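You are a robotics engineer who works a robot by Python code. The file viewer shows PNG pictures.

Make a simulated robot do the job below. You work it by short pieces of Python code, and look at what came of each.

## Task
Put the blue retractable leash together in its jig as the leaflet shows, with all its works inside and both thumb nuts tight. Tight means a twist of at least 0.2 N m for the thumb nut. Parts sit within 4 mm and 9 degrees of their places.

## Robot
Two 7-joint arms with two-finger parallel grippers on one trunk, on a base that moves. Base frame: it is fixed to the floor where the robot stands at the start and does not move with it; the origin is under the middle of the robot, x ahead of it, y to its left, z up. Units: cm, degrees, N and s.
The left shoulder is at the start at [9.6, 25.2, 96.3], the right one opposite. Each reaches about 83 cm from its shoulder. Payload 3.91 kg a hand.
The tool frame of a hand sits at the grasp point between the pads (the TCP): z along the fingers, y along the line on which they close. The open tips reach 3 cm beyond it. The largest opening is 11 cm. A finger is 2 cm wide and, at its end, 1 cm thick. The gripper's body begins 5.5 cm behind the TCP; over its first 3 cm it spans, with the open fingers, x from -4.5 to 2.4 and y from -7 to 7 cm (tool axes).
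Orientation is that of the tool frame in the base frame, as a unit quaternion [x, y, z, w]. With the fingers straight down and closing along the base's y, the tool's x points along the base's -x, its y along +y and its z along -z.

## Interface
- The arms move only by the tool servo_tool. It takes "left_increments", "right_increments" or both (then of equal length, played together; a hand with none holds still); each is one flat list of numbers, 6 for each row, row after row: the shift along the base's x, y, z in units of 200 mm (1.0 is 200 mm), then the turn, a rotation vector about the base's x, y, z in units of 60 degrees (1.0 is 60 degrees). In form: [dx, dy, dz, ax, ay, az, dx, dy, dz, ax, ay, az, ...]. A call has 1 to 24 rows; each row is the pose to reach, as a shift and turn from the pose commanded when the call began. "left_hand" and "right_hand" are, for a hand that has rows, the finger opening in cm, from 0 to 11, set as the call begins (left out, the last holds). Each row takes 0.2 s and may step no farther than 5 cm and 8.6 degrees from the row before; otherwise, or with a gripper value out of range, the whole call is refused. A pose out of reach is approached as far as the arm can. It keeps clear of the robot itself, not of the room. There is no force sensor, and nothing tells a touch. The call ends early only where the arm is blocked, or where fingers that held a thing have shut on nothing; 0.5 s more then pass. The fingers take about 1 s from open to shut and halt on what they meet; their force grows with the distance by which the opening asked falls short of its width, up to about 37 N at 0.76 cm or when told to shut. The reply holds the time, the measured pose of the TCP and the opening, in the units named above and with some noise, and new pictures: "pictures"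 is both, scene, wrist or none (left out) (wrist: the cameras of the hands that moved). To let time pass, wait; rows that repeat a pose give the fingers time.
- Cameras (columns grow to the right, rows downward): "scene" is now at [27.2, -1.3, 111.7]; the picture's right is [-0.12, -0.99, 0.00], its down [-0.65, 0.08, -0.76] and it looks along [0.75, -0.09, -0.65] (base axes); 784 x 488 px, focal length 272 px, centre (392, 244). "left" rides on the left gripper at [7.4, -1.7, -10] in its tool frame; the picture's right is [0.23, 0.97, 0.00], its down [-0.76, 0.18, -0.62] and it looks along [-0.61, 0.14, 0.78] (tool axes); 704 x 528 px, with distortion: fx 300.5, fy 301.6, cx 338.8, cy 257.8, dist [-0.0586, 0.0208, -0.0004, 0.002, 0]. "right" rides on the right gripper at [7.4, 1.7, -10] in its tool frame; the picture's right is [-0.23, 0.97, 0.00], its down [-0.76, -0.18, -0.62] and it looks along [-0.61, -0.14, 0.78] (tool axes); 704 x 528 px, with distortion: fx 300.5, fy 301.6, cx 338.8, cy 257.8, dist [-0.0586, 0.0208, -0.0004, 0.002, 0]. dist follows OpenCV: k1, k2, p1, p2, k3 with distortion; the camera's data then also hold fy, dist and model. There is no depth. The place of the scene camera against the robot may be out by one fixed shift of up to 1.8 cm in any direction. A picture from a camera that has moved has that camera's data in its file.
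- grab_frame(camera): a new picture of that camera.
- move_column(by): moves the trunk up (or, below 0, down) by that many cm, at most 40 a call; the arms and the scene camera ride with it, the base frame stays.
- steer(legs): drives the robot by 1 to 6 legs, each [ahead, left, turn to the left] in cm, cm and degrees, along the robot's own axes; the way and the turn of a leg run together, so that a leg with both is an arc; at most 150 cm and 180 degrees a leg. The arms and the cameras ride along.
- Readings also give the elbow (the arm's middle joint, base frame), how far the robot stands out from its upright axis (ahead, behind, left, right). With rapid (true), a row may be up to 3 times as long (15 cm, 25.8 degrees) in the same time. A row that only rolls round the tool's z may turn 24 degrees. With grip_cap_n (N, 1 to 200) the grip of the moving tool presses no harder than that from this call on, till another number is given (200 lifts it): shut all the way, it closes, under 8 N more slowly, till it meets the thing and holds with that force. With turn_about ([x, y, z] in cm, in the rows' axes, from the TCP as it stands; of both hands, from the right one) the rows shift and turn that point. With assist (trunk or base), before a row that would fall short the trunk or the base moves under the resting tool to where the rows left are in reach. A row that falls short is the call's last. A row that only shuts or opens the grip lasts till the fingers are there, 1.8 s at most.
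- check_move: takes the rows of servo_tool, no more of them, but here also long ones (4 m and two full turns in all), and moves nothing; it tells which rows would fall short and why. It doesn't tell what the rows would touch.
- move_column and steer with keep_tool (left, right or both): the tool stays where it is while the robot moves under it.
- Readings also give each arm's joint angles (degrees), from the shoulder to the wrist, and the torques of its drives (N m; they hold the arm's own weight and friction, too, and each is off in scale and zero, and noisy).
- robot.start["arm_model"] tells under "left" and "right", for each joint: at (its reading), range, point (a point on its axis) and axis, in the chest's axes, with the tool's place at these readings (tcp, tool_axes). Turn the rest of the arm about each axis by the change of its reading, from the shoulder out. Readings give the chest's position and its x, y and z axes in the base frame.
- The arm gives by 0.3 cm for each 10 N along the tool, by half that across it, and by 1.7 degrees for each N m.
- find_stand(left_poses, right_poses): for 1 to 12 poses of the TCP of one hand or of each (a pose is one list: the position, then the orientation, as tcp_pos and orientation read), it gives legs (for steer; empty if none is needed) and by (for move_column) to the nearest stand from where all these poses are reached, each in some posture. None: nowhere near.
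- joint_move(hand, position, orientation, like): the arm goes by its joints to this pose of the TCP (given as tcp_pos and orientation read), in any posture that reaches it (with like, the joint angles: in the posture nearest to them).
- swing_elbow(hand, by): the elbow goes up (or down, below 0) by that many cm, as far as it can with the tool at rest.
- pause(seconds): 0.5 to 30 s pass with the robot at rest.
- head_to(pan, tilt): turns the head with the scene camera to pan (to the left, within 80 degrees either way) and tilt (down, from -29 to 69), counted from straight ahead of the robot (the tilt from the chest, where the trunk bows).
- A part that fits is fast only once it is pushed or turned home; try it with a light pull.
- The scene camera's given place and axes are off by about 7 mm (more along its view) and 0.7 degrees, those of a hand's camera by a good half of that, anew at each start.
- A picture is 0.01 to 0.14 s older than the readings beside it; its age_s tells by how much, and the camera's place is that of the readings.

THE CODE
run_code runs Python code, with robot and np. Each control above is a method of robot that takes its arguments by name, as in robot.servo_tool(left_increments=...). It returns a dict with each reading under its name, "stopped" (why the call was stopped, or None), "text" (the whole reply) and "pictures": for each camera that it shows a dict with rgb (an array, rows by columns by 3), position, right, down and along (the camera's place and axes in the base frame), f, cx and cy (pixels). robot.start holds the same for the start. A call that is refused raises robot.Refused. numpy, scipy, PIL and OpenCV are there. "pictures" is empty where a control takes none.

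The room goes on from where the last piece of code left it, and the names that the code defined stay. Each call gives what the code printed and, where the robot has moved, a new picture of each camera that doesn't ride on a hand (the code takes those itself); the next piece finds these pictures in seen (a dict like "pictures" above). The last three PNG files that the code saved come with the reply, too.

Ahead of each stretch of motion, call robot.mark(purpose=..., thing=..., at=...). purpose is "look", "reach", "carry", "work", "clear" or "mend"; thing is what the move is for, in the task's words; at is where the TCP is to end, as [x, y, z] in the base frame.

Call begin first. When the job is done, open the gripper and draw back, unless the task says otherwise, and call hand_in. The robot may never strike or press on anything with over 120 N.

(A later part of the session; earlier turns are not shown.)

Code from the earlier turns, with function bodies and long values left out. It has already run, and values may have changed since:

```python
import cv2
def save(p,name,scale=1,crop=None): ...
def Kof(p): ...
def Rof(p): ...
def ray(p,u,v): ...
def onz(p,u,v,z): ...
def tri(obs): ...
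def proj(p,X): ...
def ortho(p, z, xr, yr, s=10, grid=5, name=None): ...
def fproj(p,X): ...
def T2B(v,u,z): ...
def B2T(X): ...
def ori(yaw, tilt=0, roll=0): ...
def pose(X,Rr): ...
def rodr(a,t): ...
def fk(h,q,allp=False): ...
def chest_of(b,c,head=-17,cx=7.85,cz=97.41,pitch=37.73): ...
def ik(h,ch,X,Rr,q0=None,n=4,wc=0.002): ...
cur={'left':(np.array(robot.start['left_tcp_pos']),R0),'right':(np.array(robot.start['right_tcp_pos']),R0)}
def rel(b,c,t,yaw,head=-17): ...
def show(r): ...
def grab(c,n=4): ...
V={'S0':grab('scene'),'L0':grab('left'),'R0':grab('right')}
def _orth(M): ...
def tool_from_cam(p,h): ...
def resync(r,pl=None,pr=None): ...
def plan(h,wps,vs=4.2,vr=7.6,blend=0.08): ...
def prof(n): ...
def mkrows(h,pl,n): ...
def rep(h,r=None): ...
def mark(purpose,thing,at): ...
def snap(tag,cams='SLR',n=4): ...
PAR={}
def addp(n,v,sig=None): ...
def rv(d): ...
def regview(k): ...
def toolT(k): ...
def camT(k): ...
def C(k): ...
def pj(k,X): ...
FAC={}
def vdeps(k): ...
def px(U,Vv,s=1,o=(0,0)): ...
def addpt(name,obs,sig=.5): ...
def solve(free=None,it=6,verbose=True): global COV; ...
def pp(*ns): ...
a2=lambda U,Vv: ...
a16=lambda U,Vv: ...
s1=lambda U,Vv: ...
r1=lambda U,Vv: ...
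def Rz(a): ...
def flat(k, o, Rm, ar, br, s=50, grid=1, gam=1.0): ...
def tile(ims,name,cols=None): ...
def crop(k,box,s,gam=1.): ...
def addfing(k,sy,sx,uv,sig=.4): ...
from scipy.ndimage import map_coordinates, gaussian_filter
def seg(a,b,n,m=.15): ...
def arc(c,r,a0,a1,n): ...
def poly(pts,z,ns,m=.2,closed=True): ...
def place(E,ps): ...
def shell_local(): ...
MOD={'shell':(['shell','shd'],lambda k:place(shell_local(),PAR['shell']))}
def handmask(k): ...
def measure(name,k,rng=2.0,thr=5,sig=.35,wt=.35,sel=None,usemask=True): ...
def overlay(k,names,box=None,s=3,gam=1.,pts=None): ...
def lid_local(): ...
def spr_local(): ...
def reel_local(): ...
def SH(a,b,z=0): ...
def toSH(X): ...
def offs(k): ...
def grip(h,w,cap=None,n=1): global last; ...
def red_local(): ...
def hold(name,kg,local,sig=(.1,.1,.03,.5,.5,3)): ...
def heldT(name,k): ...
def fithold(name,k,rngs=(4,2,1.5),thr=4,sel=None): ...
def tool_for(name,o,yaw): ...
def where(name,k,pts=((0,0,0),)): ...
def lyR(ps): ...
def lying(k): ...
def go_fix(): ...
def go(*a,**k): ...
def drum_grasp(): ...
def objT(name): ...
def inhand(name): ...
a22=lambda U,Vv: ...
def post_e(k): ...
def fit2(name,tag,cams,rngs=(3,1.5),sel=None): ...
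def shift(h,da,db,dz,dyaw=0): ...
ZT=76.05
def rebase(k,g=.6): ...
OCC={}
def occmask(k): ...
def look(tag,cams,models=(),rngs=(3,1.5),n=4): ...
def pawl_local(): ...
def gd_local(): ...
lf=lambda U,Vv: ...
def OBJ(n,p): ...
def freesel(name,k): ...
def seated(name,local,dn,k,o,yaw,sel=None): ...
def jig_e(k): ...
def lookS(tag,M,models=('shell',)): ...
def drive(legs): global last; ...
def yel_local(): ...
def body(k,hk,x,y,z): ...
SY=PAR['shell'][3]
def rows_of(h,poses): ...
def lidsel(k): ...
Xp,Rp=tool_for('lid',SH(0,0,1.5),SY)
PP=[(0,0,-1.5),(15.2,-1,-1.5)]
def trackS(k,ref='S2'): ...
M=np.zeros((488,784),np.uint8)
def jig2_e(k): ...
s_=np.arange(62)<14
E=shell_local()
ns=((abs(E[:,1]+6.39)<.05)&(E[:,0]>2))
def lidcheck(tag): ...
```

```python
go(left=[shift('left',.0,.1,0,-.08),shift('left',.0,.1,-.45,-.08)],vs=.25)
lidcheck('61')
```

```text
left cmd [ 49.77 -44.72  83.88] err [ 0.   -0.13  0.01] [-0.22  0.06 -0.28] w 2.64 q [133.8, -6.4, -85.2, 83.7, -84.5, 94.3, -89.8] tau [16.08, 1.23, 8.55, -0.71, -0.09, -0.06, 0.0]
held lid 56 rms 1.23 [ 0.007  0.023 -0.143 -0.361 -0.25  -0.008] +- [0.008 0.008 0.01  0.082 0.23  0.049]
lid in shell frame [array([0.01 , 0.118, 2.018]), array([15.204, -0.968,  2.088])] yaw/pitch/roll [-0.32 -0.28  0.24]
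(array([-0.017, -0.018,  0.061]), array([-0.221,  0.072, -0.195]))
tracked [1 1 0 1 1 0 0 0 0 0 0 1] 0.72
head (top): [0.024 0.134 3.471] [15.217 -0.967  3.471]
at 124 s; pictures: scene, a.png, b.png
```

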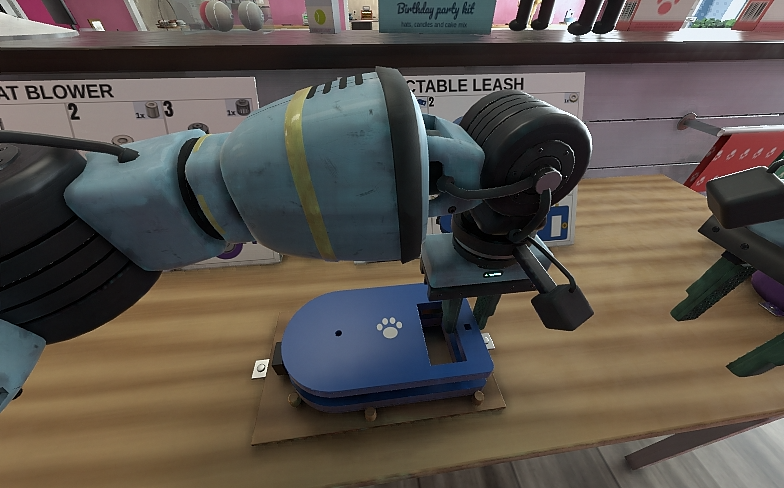

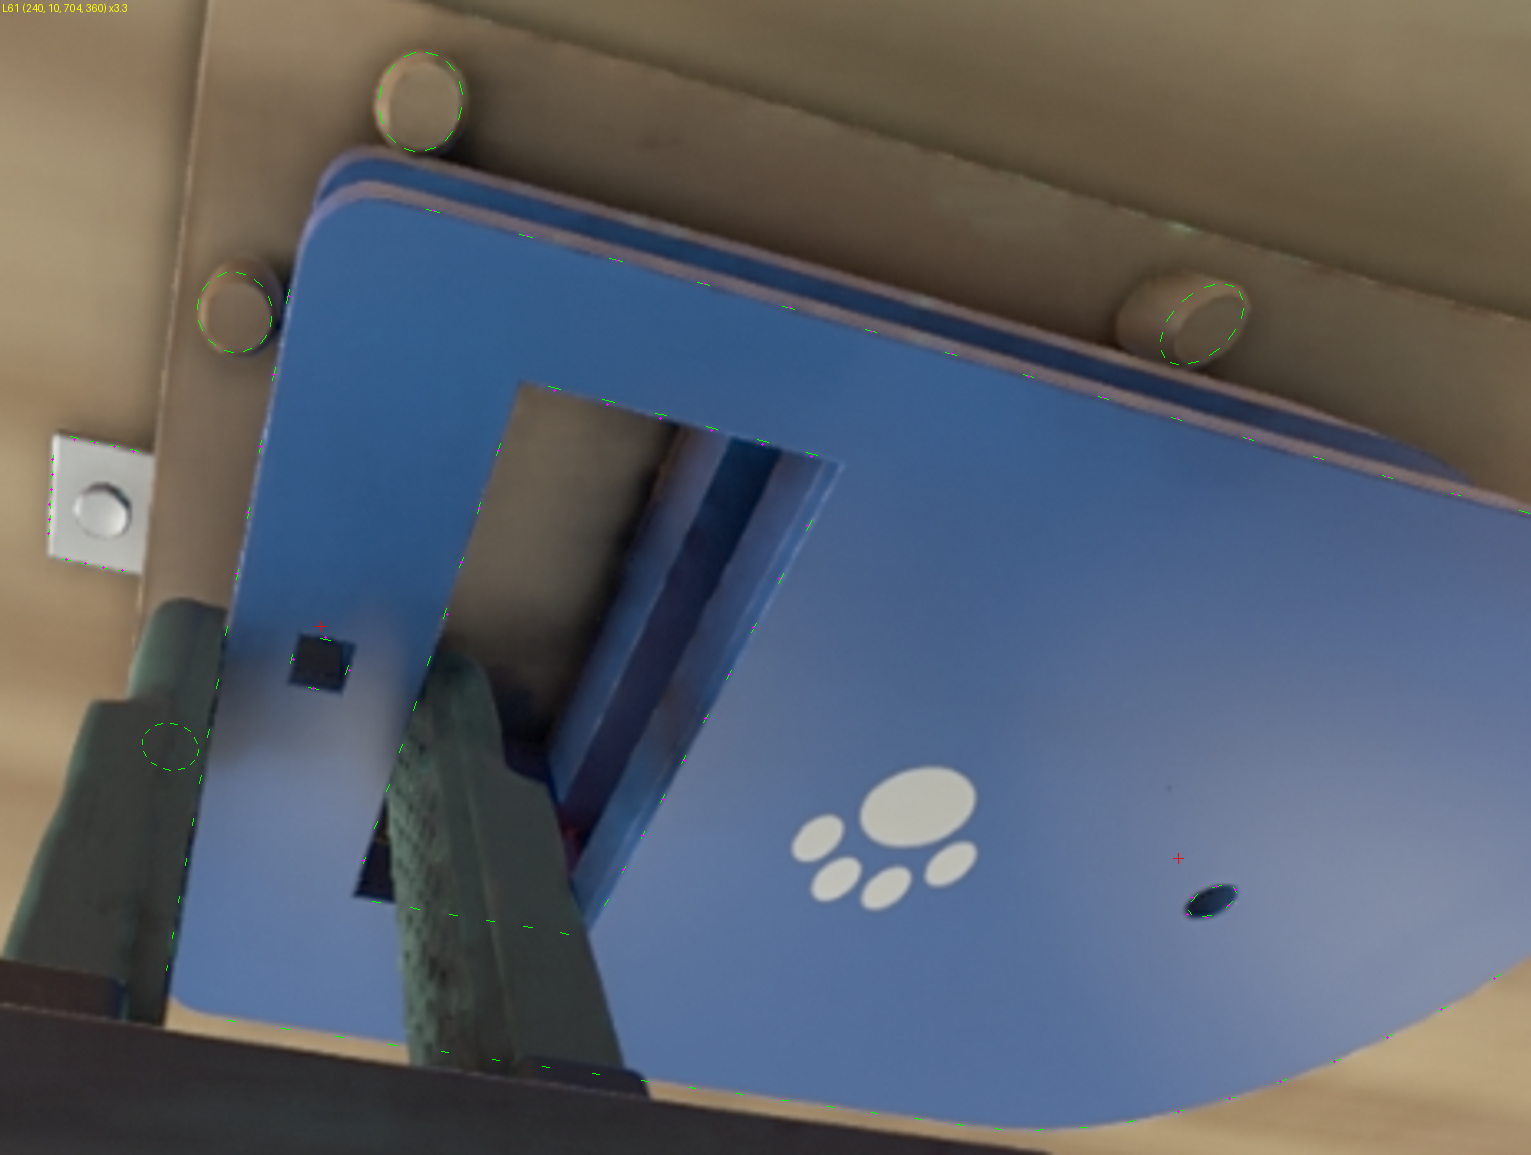

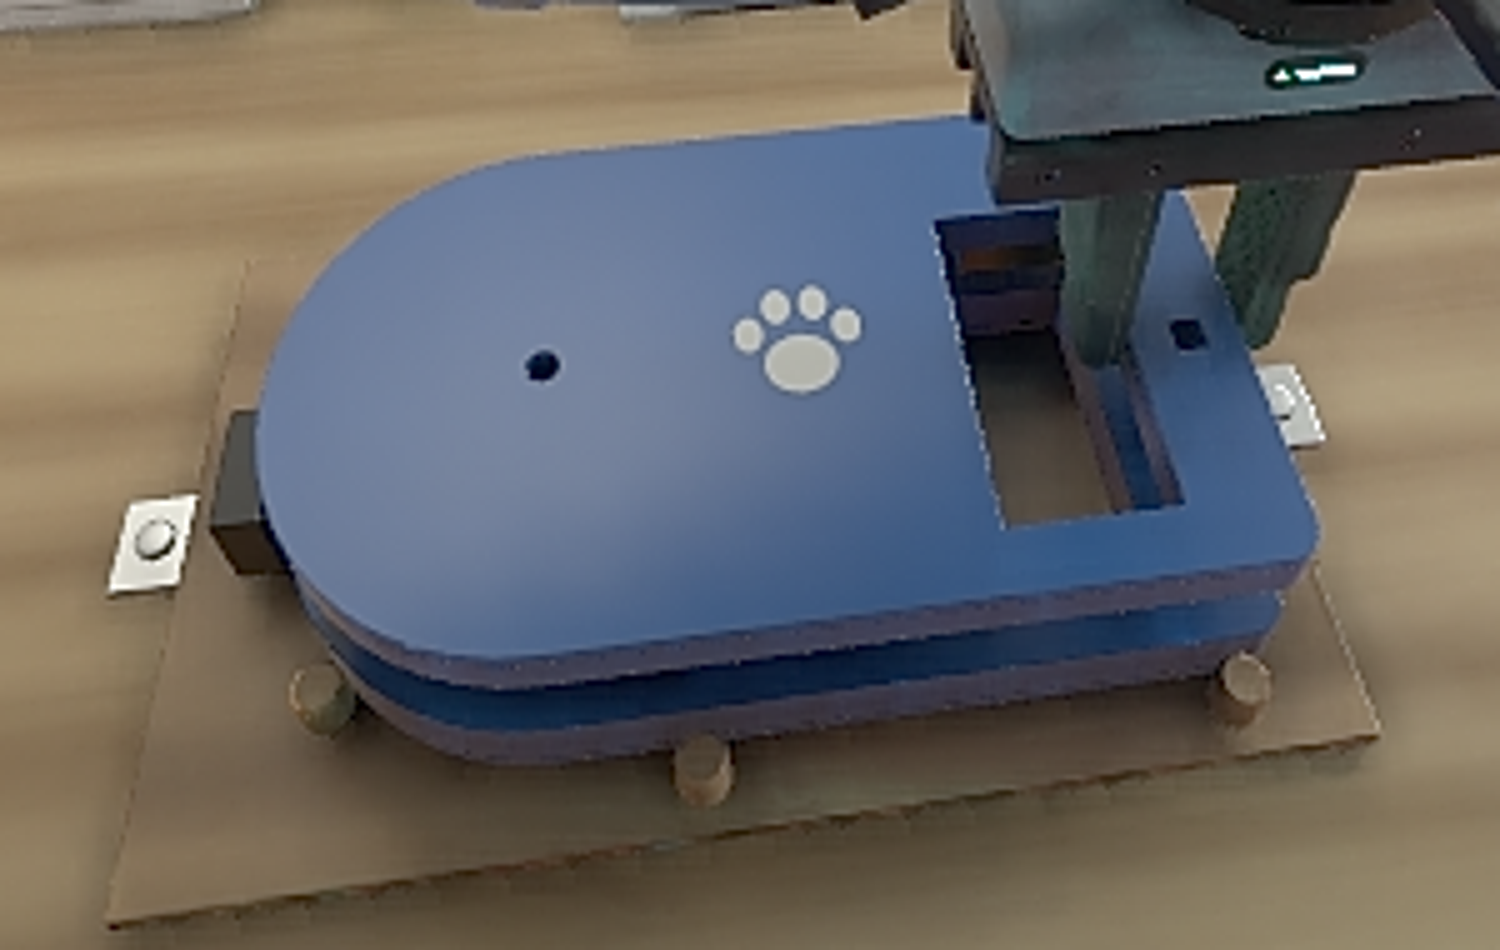

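```python
mark('carry','lid (upper shell)',Xp)
go(left=[shift('left',0,-.01,-.3,.28),shift('left',0,-.01,-.8,.28)],vs=.25)
lidcheck('62')
```

```text
left cmd [ 49.76 -44.72  83.08] err [-0.1  -0.17  0.17] [-0.12 -0.07  0.14] w 2.64 q [133.3, -6.5, -85.8, 83.8, -85.0, 93.8, -89.3] tau [15.81, 0.76, 8.32, -0.82, -0.09, -0.09, -0.04]
held lid 56 rms 1.23 [ 0.008  0.021 -0.146 -0.369 -0.232 -0.02 ] +- [0.008 0.007 0.011 0.08  0.231 0.049]
lid in shell frame [array([ 0.021, -0.049,  1.336]), array([15.227, -0.966,  1.361])] yaw/pitch/roll [ 0.31 -0.12  0.33]
(array([-0.019, -0.036,  0.135]), array([-0.106, -0.084,  0.148]))
tracked [1 1 0 1 1 0 0 0 0 0 0 1] 0.86
head (top): [0.038 0.024 2.814] [15.238 -0.974  2.814]
at 125 s; pictures: scene, a.png, b.png
```

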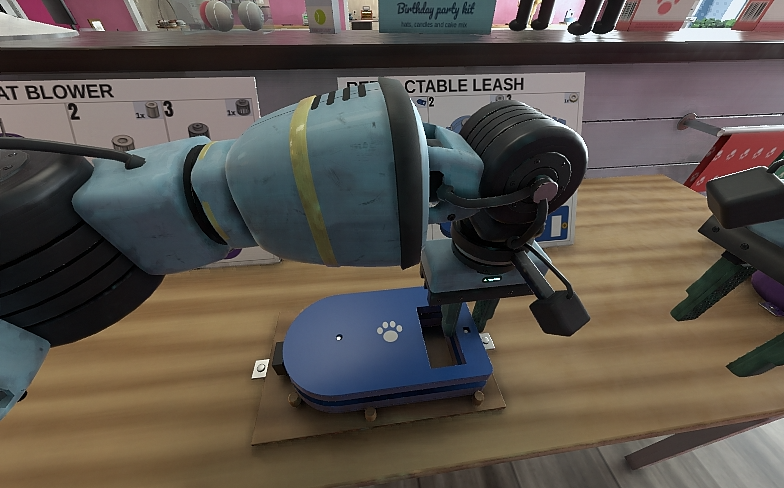

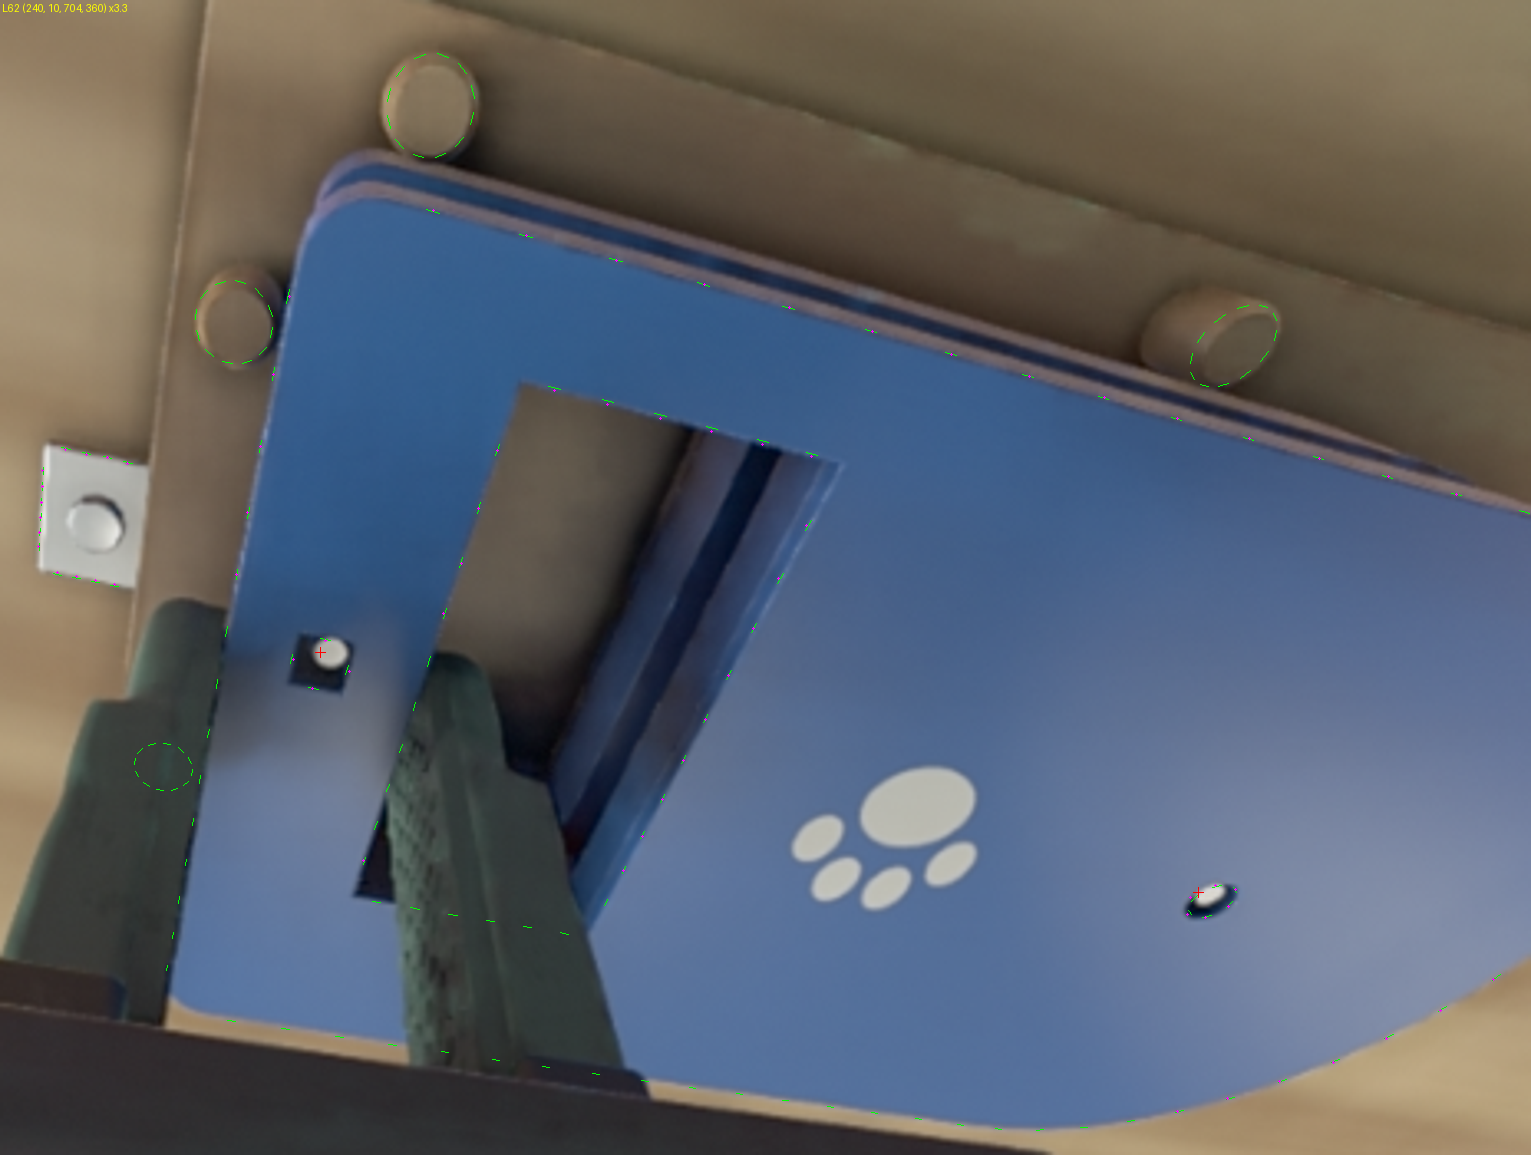

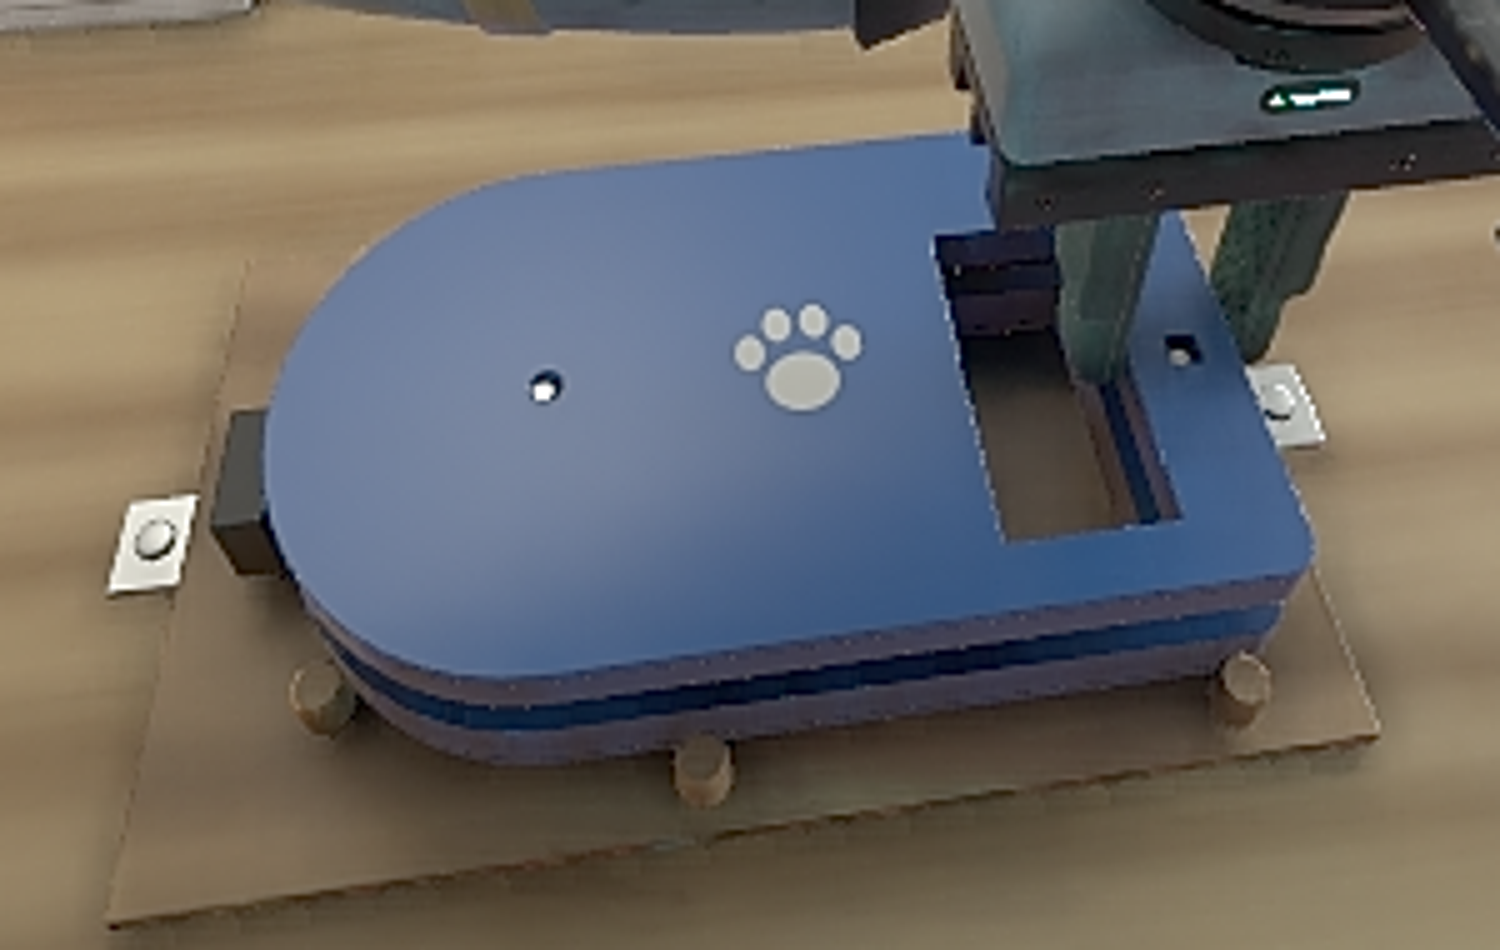

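```python
go(left=[shift('left',-.05,0,-.15),shift('left',-.05,0,-.6)],vs=.25)
lidcheck('63')
```

```text
left cmd [ 49.77 -44.67  82.48] err [ 0.05 -0.05  0.02] [-0.12 -0.07  0.14] w 2.64 q [132.7, -6.2, -86.3, 84.2, -85.5, 93.3, -89.1] tau [16.09, 0.79, 8.58, -0.7, -0.07, 0.01, -0.04]
held lid 52 rms 1.33 [ 0.011  0.024 -0.138 -0.408 -0.229 -0.041] +- [0.009 0.008 0.011 0.091 0.233 0.054]
lid in shell frame [array([-0.063, -0.013,  0.683]), array([15.141, -0.949,  0.704])] yaw/pitch/roll [ 0.24 -0.1   0.32]
(array([ 0.005, -0.011,  0.096]), array([-0.123, -0.069,  0.056]))
tracked [1 1 0 1 1 0 0 0 0 0 0 1] 0.96
head (top): [-0.039  0.009  2.173] [15.162 -0.983  2.173]
at 126 s; pictures: scene, a.png, b.png
```

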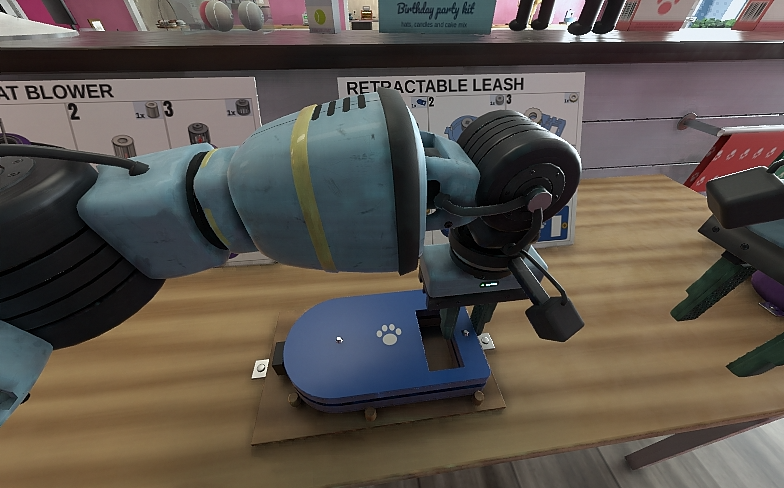

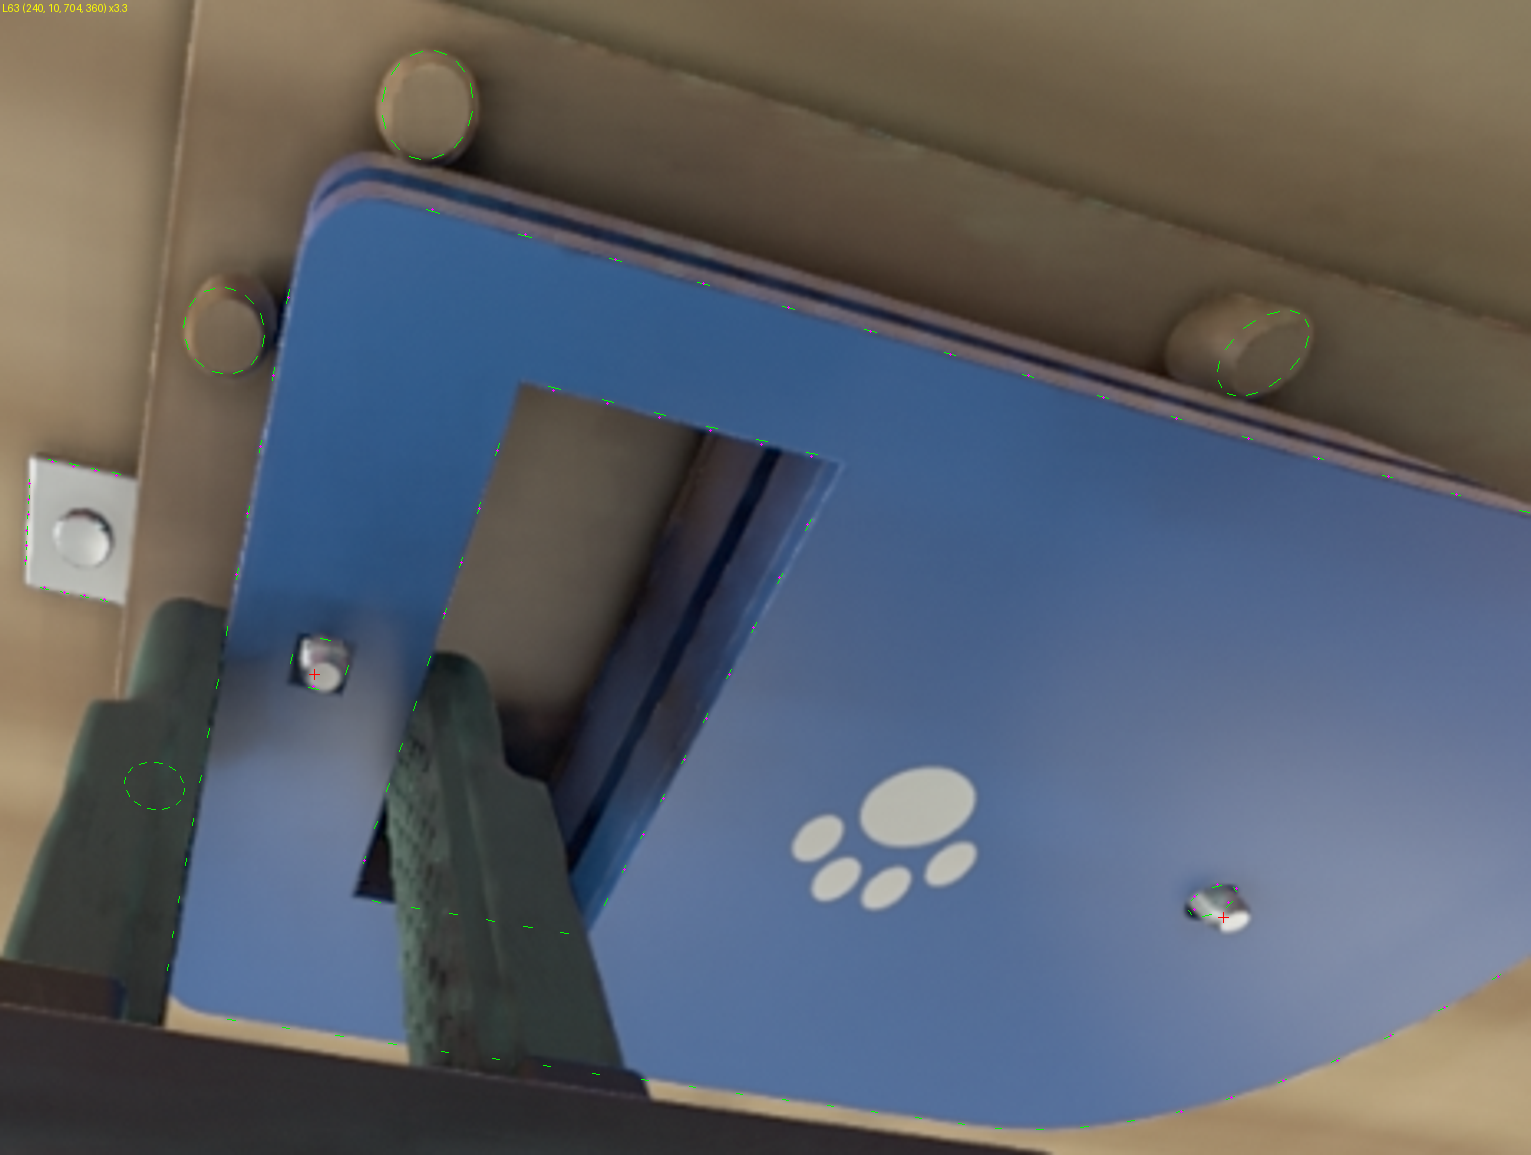

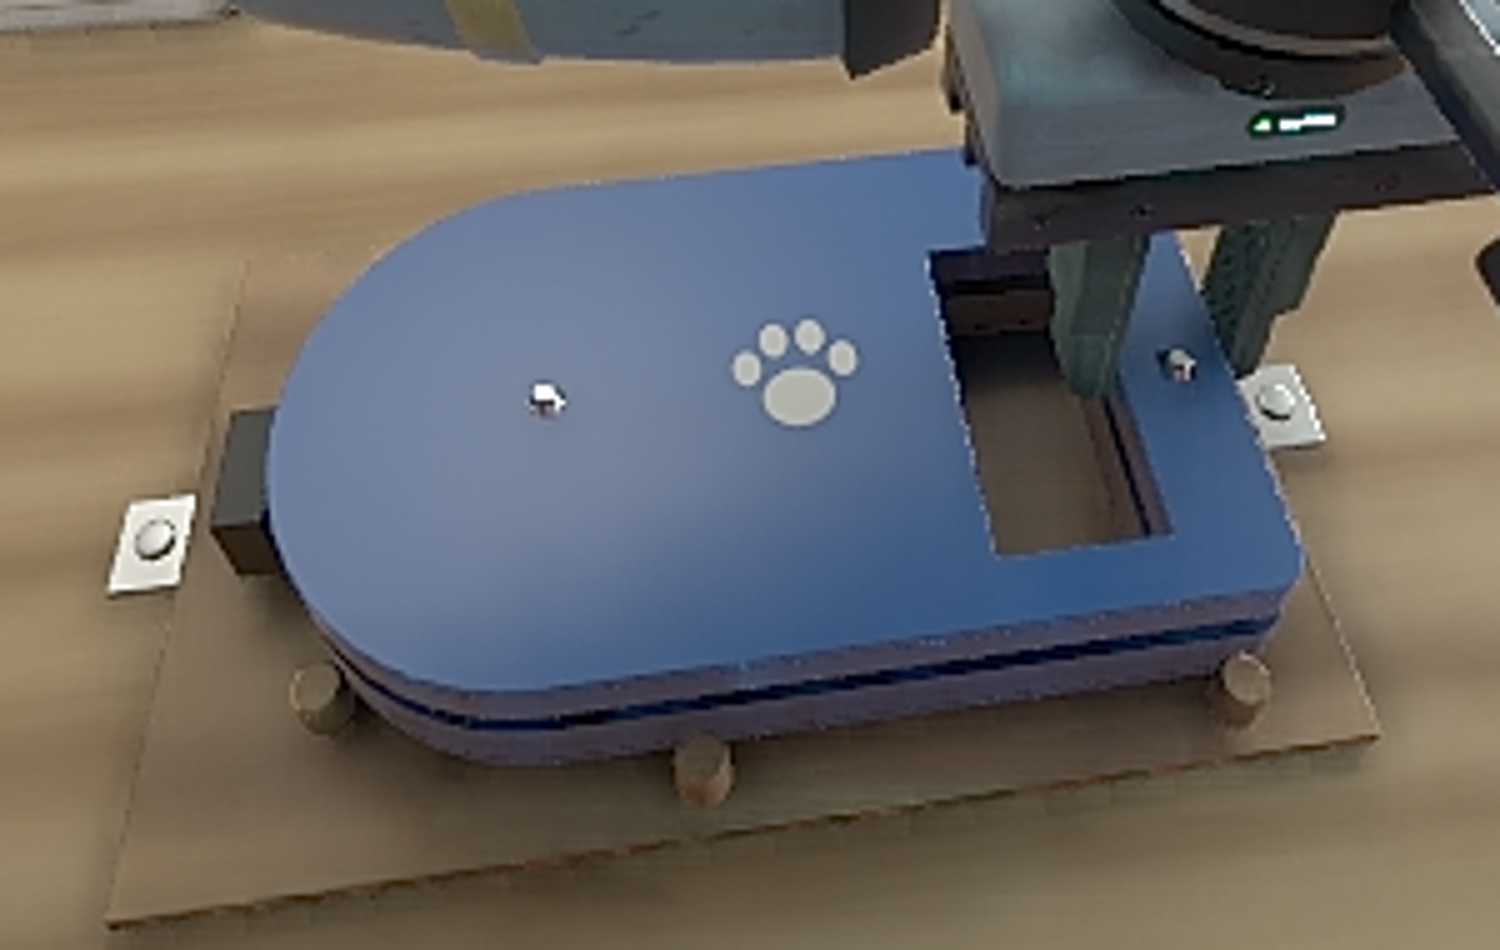

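```python
go(left=[shift('left',0,0,-.87)],vs=.4)
lidcheck('64')
```

```text
left cmd [ 49.77 -44.67  81.61] err [ 0.02 -0.12  0.38] [-0.09  0.16 -0.09] w 2.64 q [132.1, -6.3, -86.7, 84.1, -85.9, 92.9, -89.3] tau [14.12, 0.04, 6.55, -0.49, -0.2, -0.09, -0.05]
held lid 55 rms 1.18 [ 0.011  0.021 -0.15  -0.355 -0.199 -0.044] +- [0.009 0.008 0.011 0.089 0.24  0.054]
lid in shell frame [array([-0.064,  0.016,  0.107]), array([15.139, -0.944,  0.141])] yaw/pitch/roll [ 0.15 -0.13  0.05]
(array([ 0.024, -0.012,  0.371]), array([-0.033,  0.153, -0.037]))
tracked [1 1 0 1 1 0 0 0 0 0 0 1] 1.47
head (top): [-0.022  0.027  1.574] [15.178 -0.965  1.574]
at 127 s; pictures: scene, a.png, b.png
```

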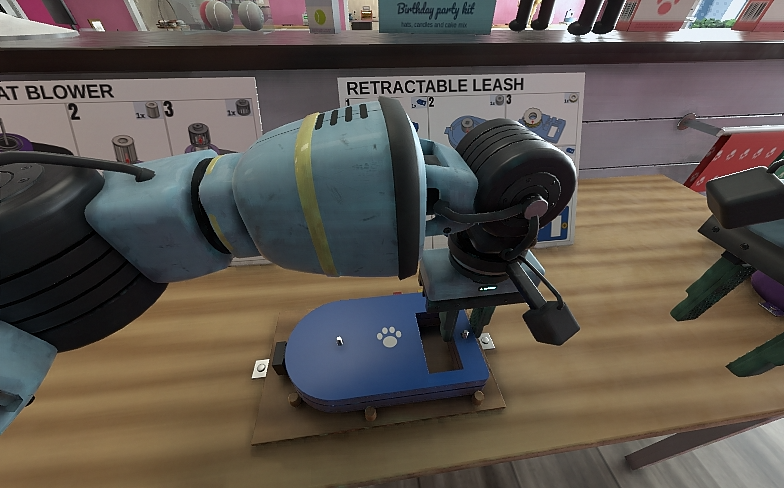

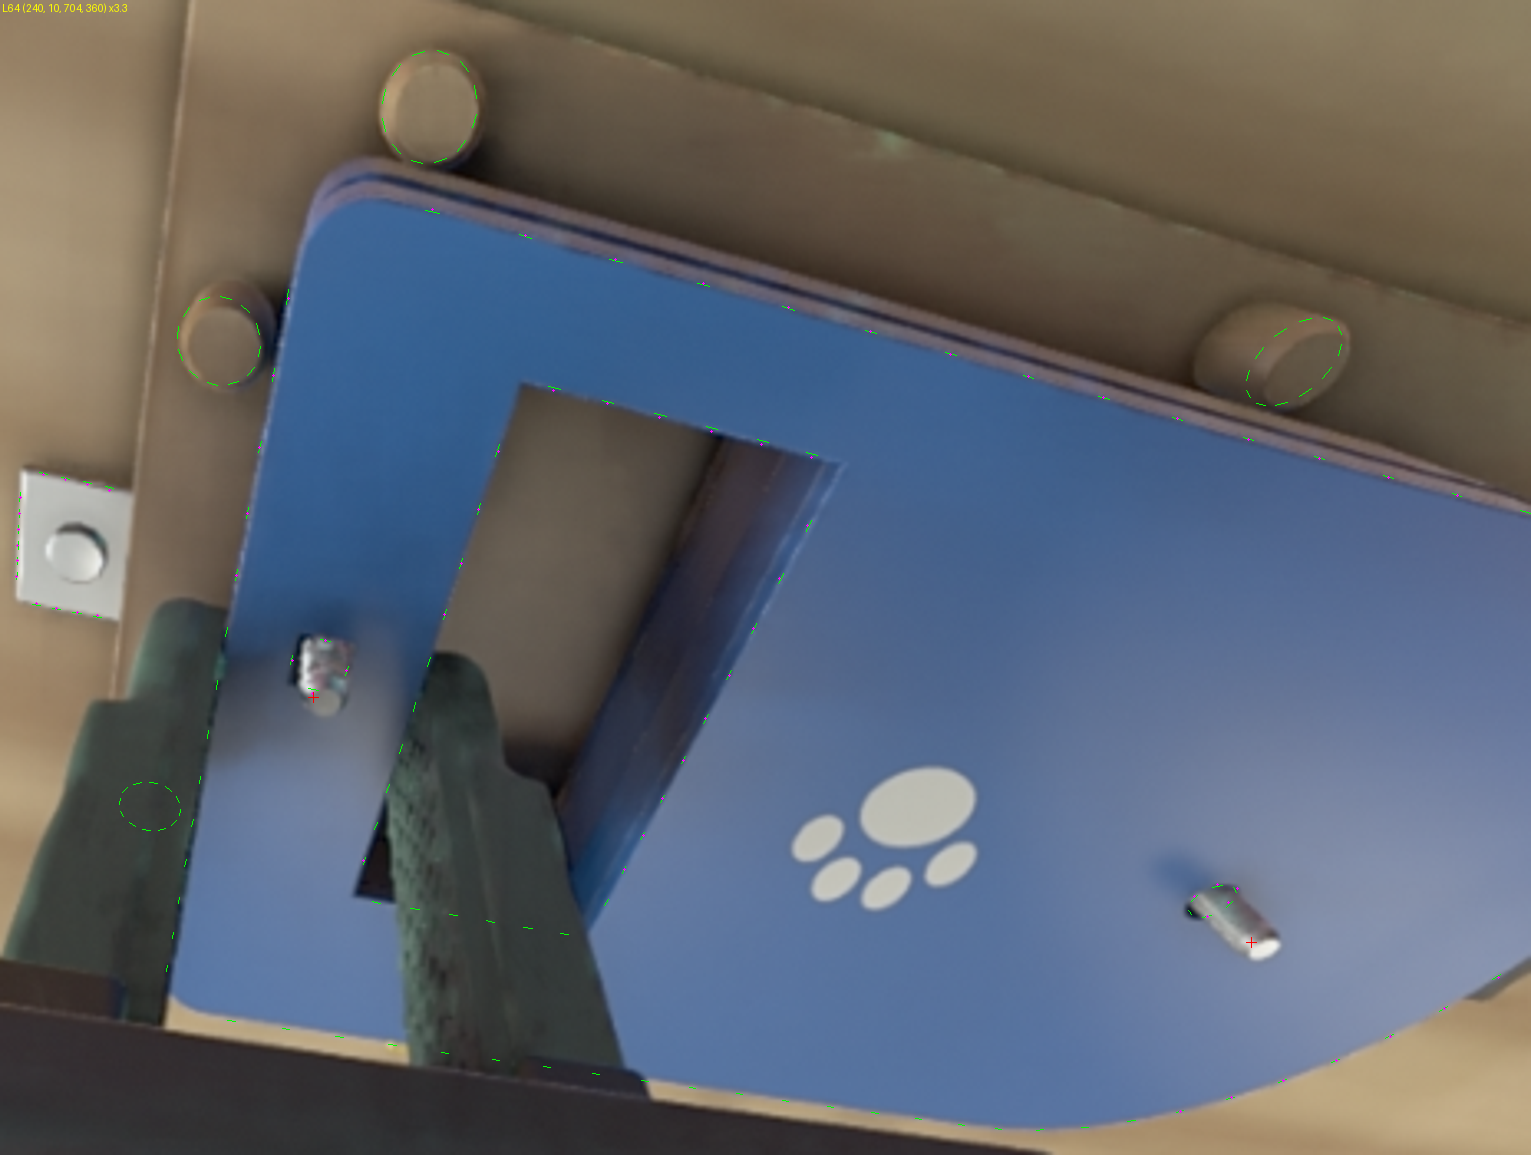

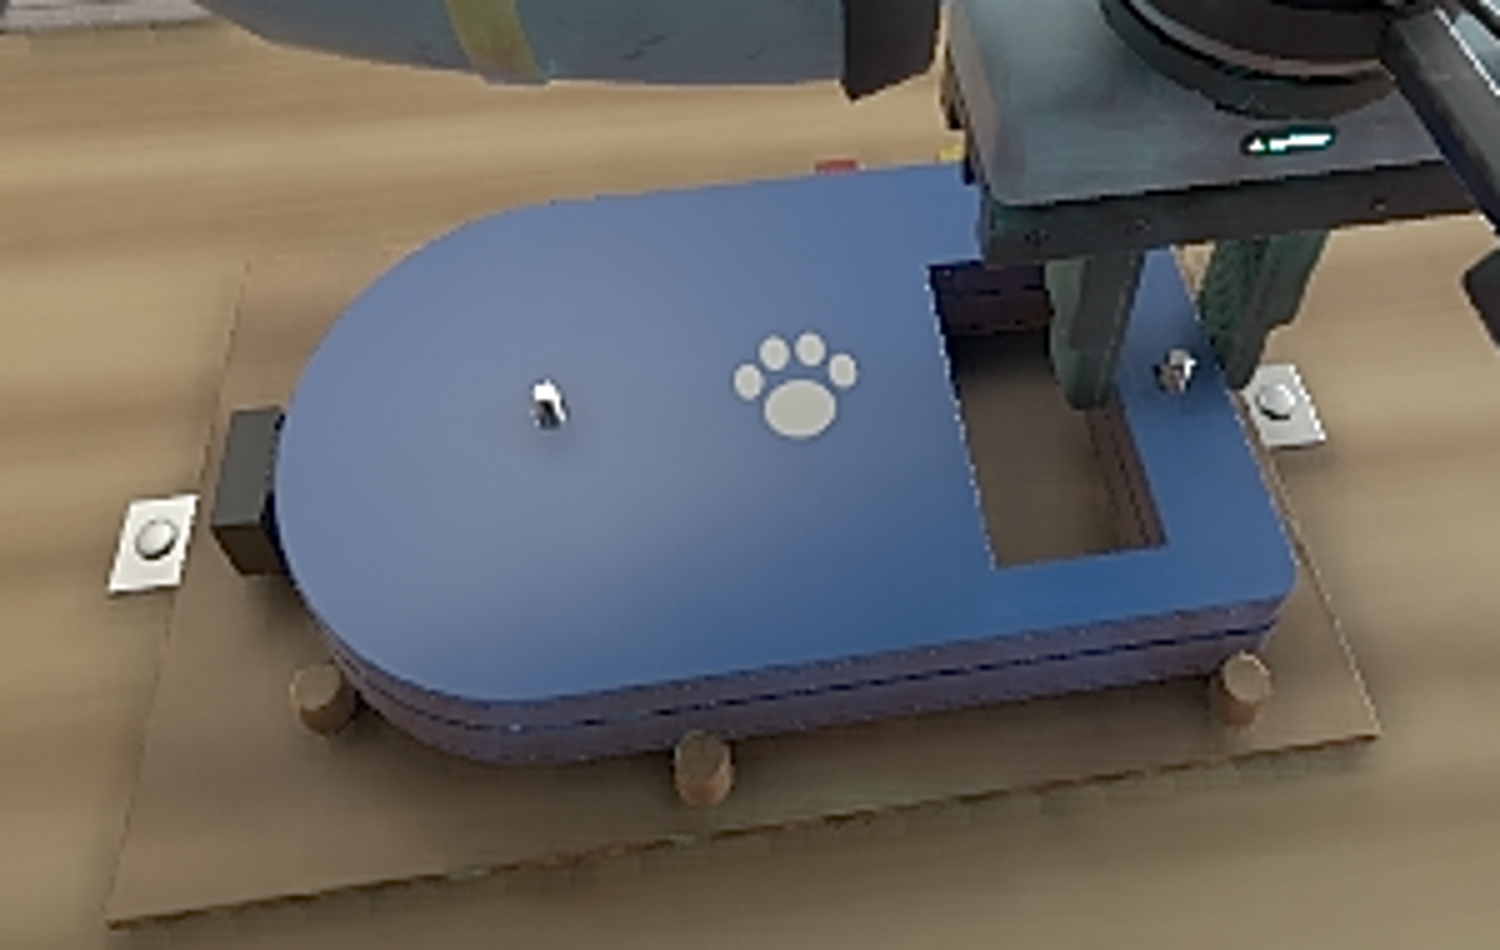

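```python
mark('clear','lid (upper shell)',cur['left'][0]+[0,0,5])
go(left=[shift('left',0,0,.3)],lh=4.2,n=3)
del OCC['h_lid']
addpt('nut1',{'L6':a22(906,713),'L7':a22(343,314),'L17':a22(40,317),'S45':px(287,288)});solve(free=['p_nut1']);pp('p_nut1')
n1=PAR['p_nut1'];gn=np.array([n1[0],n1[1],ZT+.3+3])
X0=cur['left'][0]
w=[(X0+[0,0,4.5],ori(-17)),(X0+[2,5,6],ori(-6)),((X0+gn)/2+[0,0,6.5],ori(47)),(gn+[-2,-4,5],ori(102)),(gn+[0,0,3.0],ori(110))]
mark('reach','thumb nut',gn)
go(left=w[:1],vs=2.5)
look('65','L');snap('65','S',8);regview('S65')
go(left=w[1:])
look('66','L');snap('66','S',8);regview('S66')
crop('S66',(230,260,530,450),5,.8).save('a.png');save(V['L66'],'b.png',2);flat('L66',n1,Rz(0),(-2.5,2.5),(-2.5,2.5),150,.5,.8).save('c.png')
```

```text
left cmd [ 49.77 -44.67  81.91] err [-0.04 -0.05  0.04] [-0.09  0.16 -0.09] w 4.28 q [132.1, -6.2, -86.7, 84.4, -85.9, 92.9, -89.1] tau [16.26, 1.14, 8.53, -0.51, -0.01, 0.0, 0.02]
rms 0.979 16
p_nut1 [80.475 15.009 77.313] +- [0.025 0.016 0.025]
left cmd [ 49.77 -44.67  86.41] err [ 0.07 -0.    0.11] [-0.32  0.16 -0.02] w 4.28 q [136.0, -6.6, -83.0, 82.5, -82.6, 96.7, -89.9] tau [15.7, 1.74, 8.14, -0.94, -0.05, -0.02, -0.06]
left cmd [80.48 15.01 82.35] err [ 0.13  0.   -0.03] [ 0.12 -0.23 -0.05] w 4.28 q [132.5, 65.6, -87.7, 72.1, -90.5, 96.7, -46.4] tau [14.56, -1.09, 7.63, -0.31, -0.12, 0.05, 0.0]
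at 134 s; pictures: scene, a.png, b.png, c.png
```

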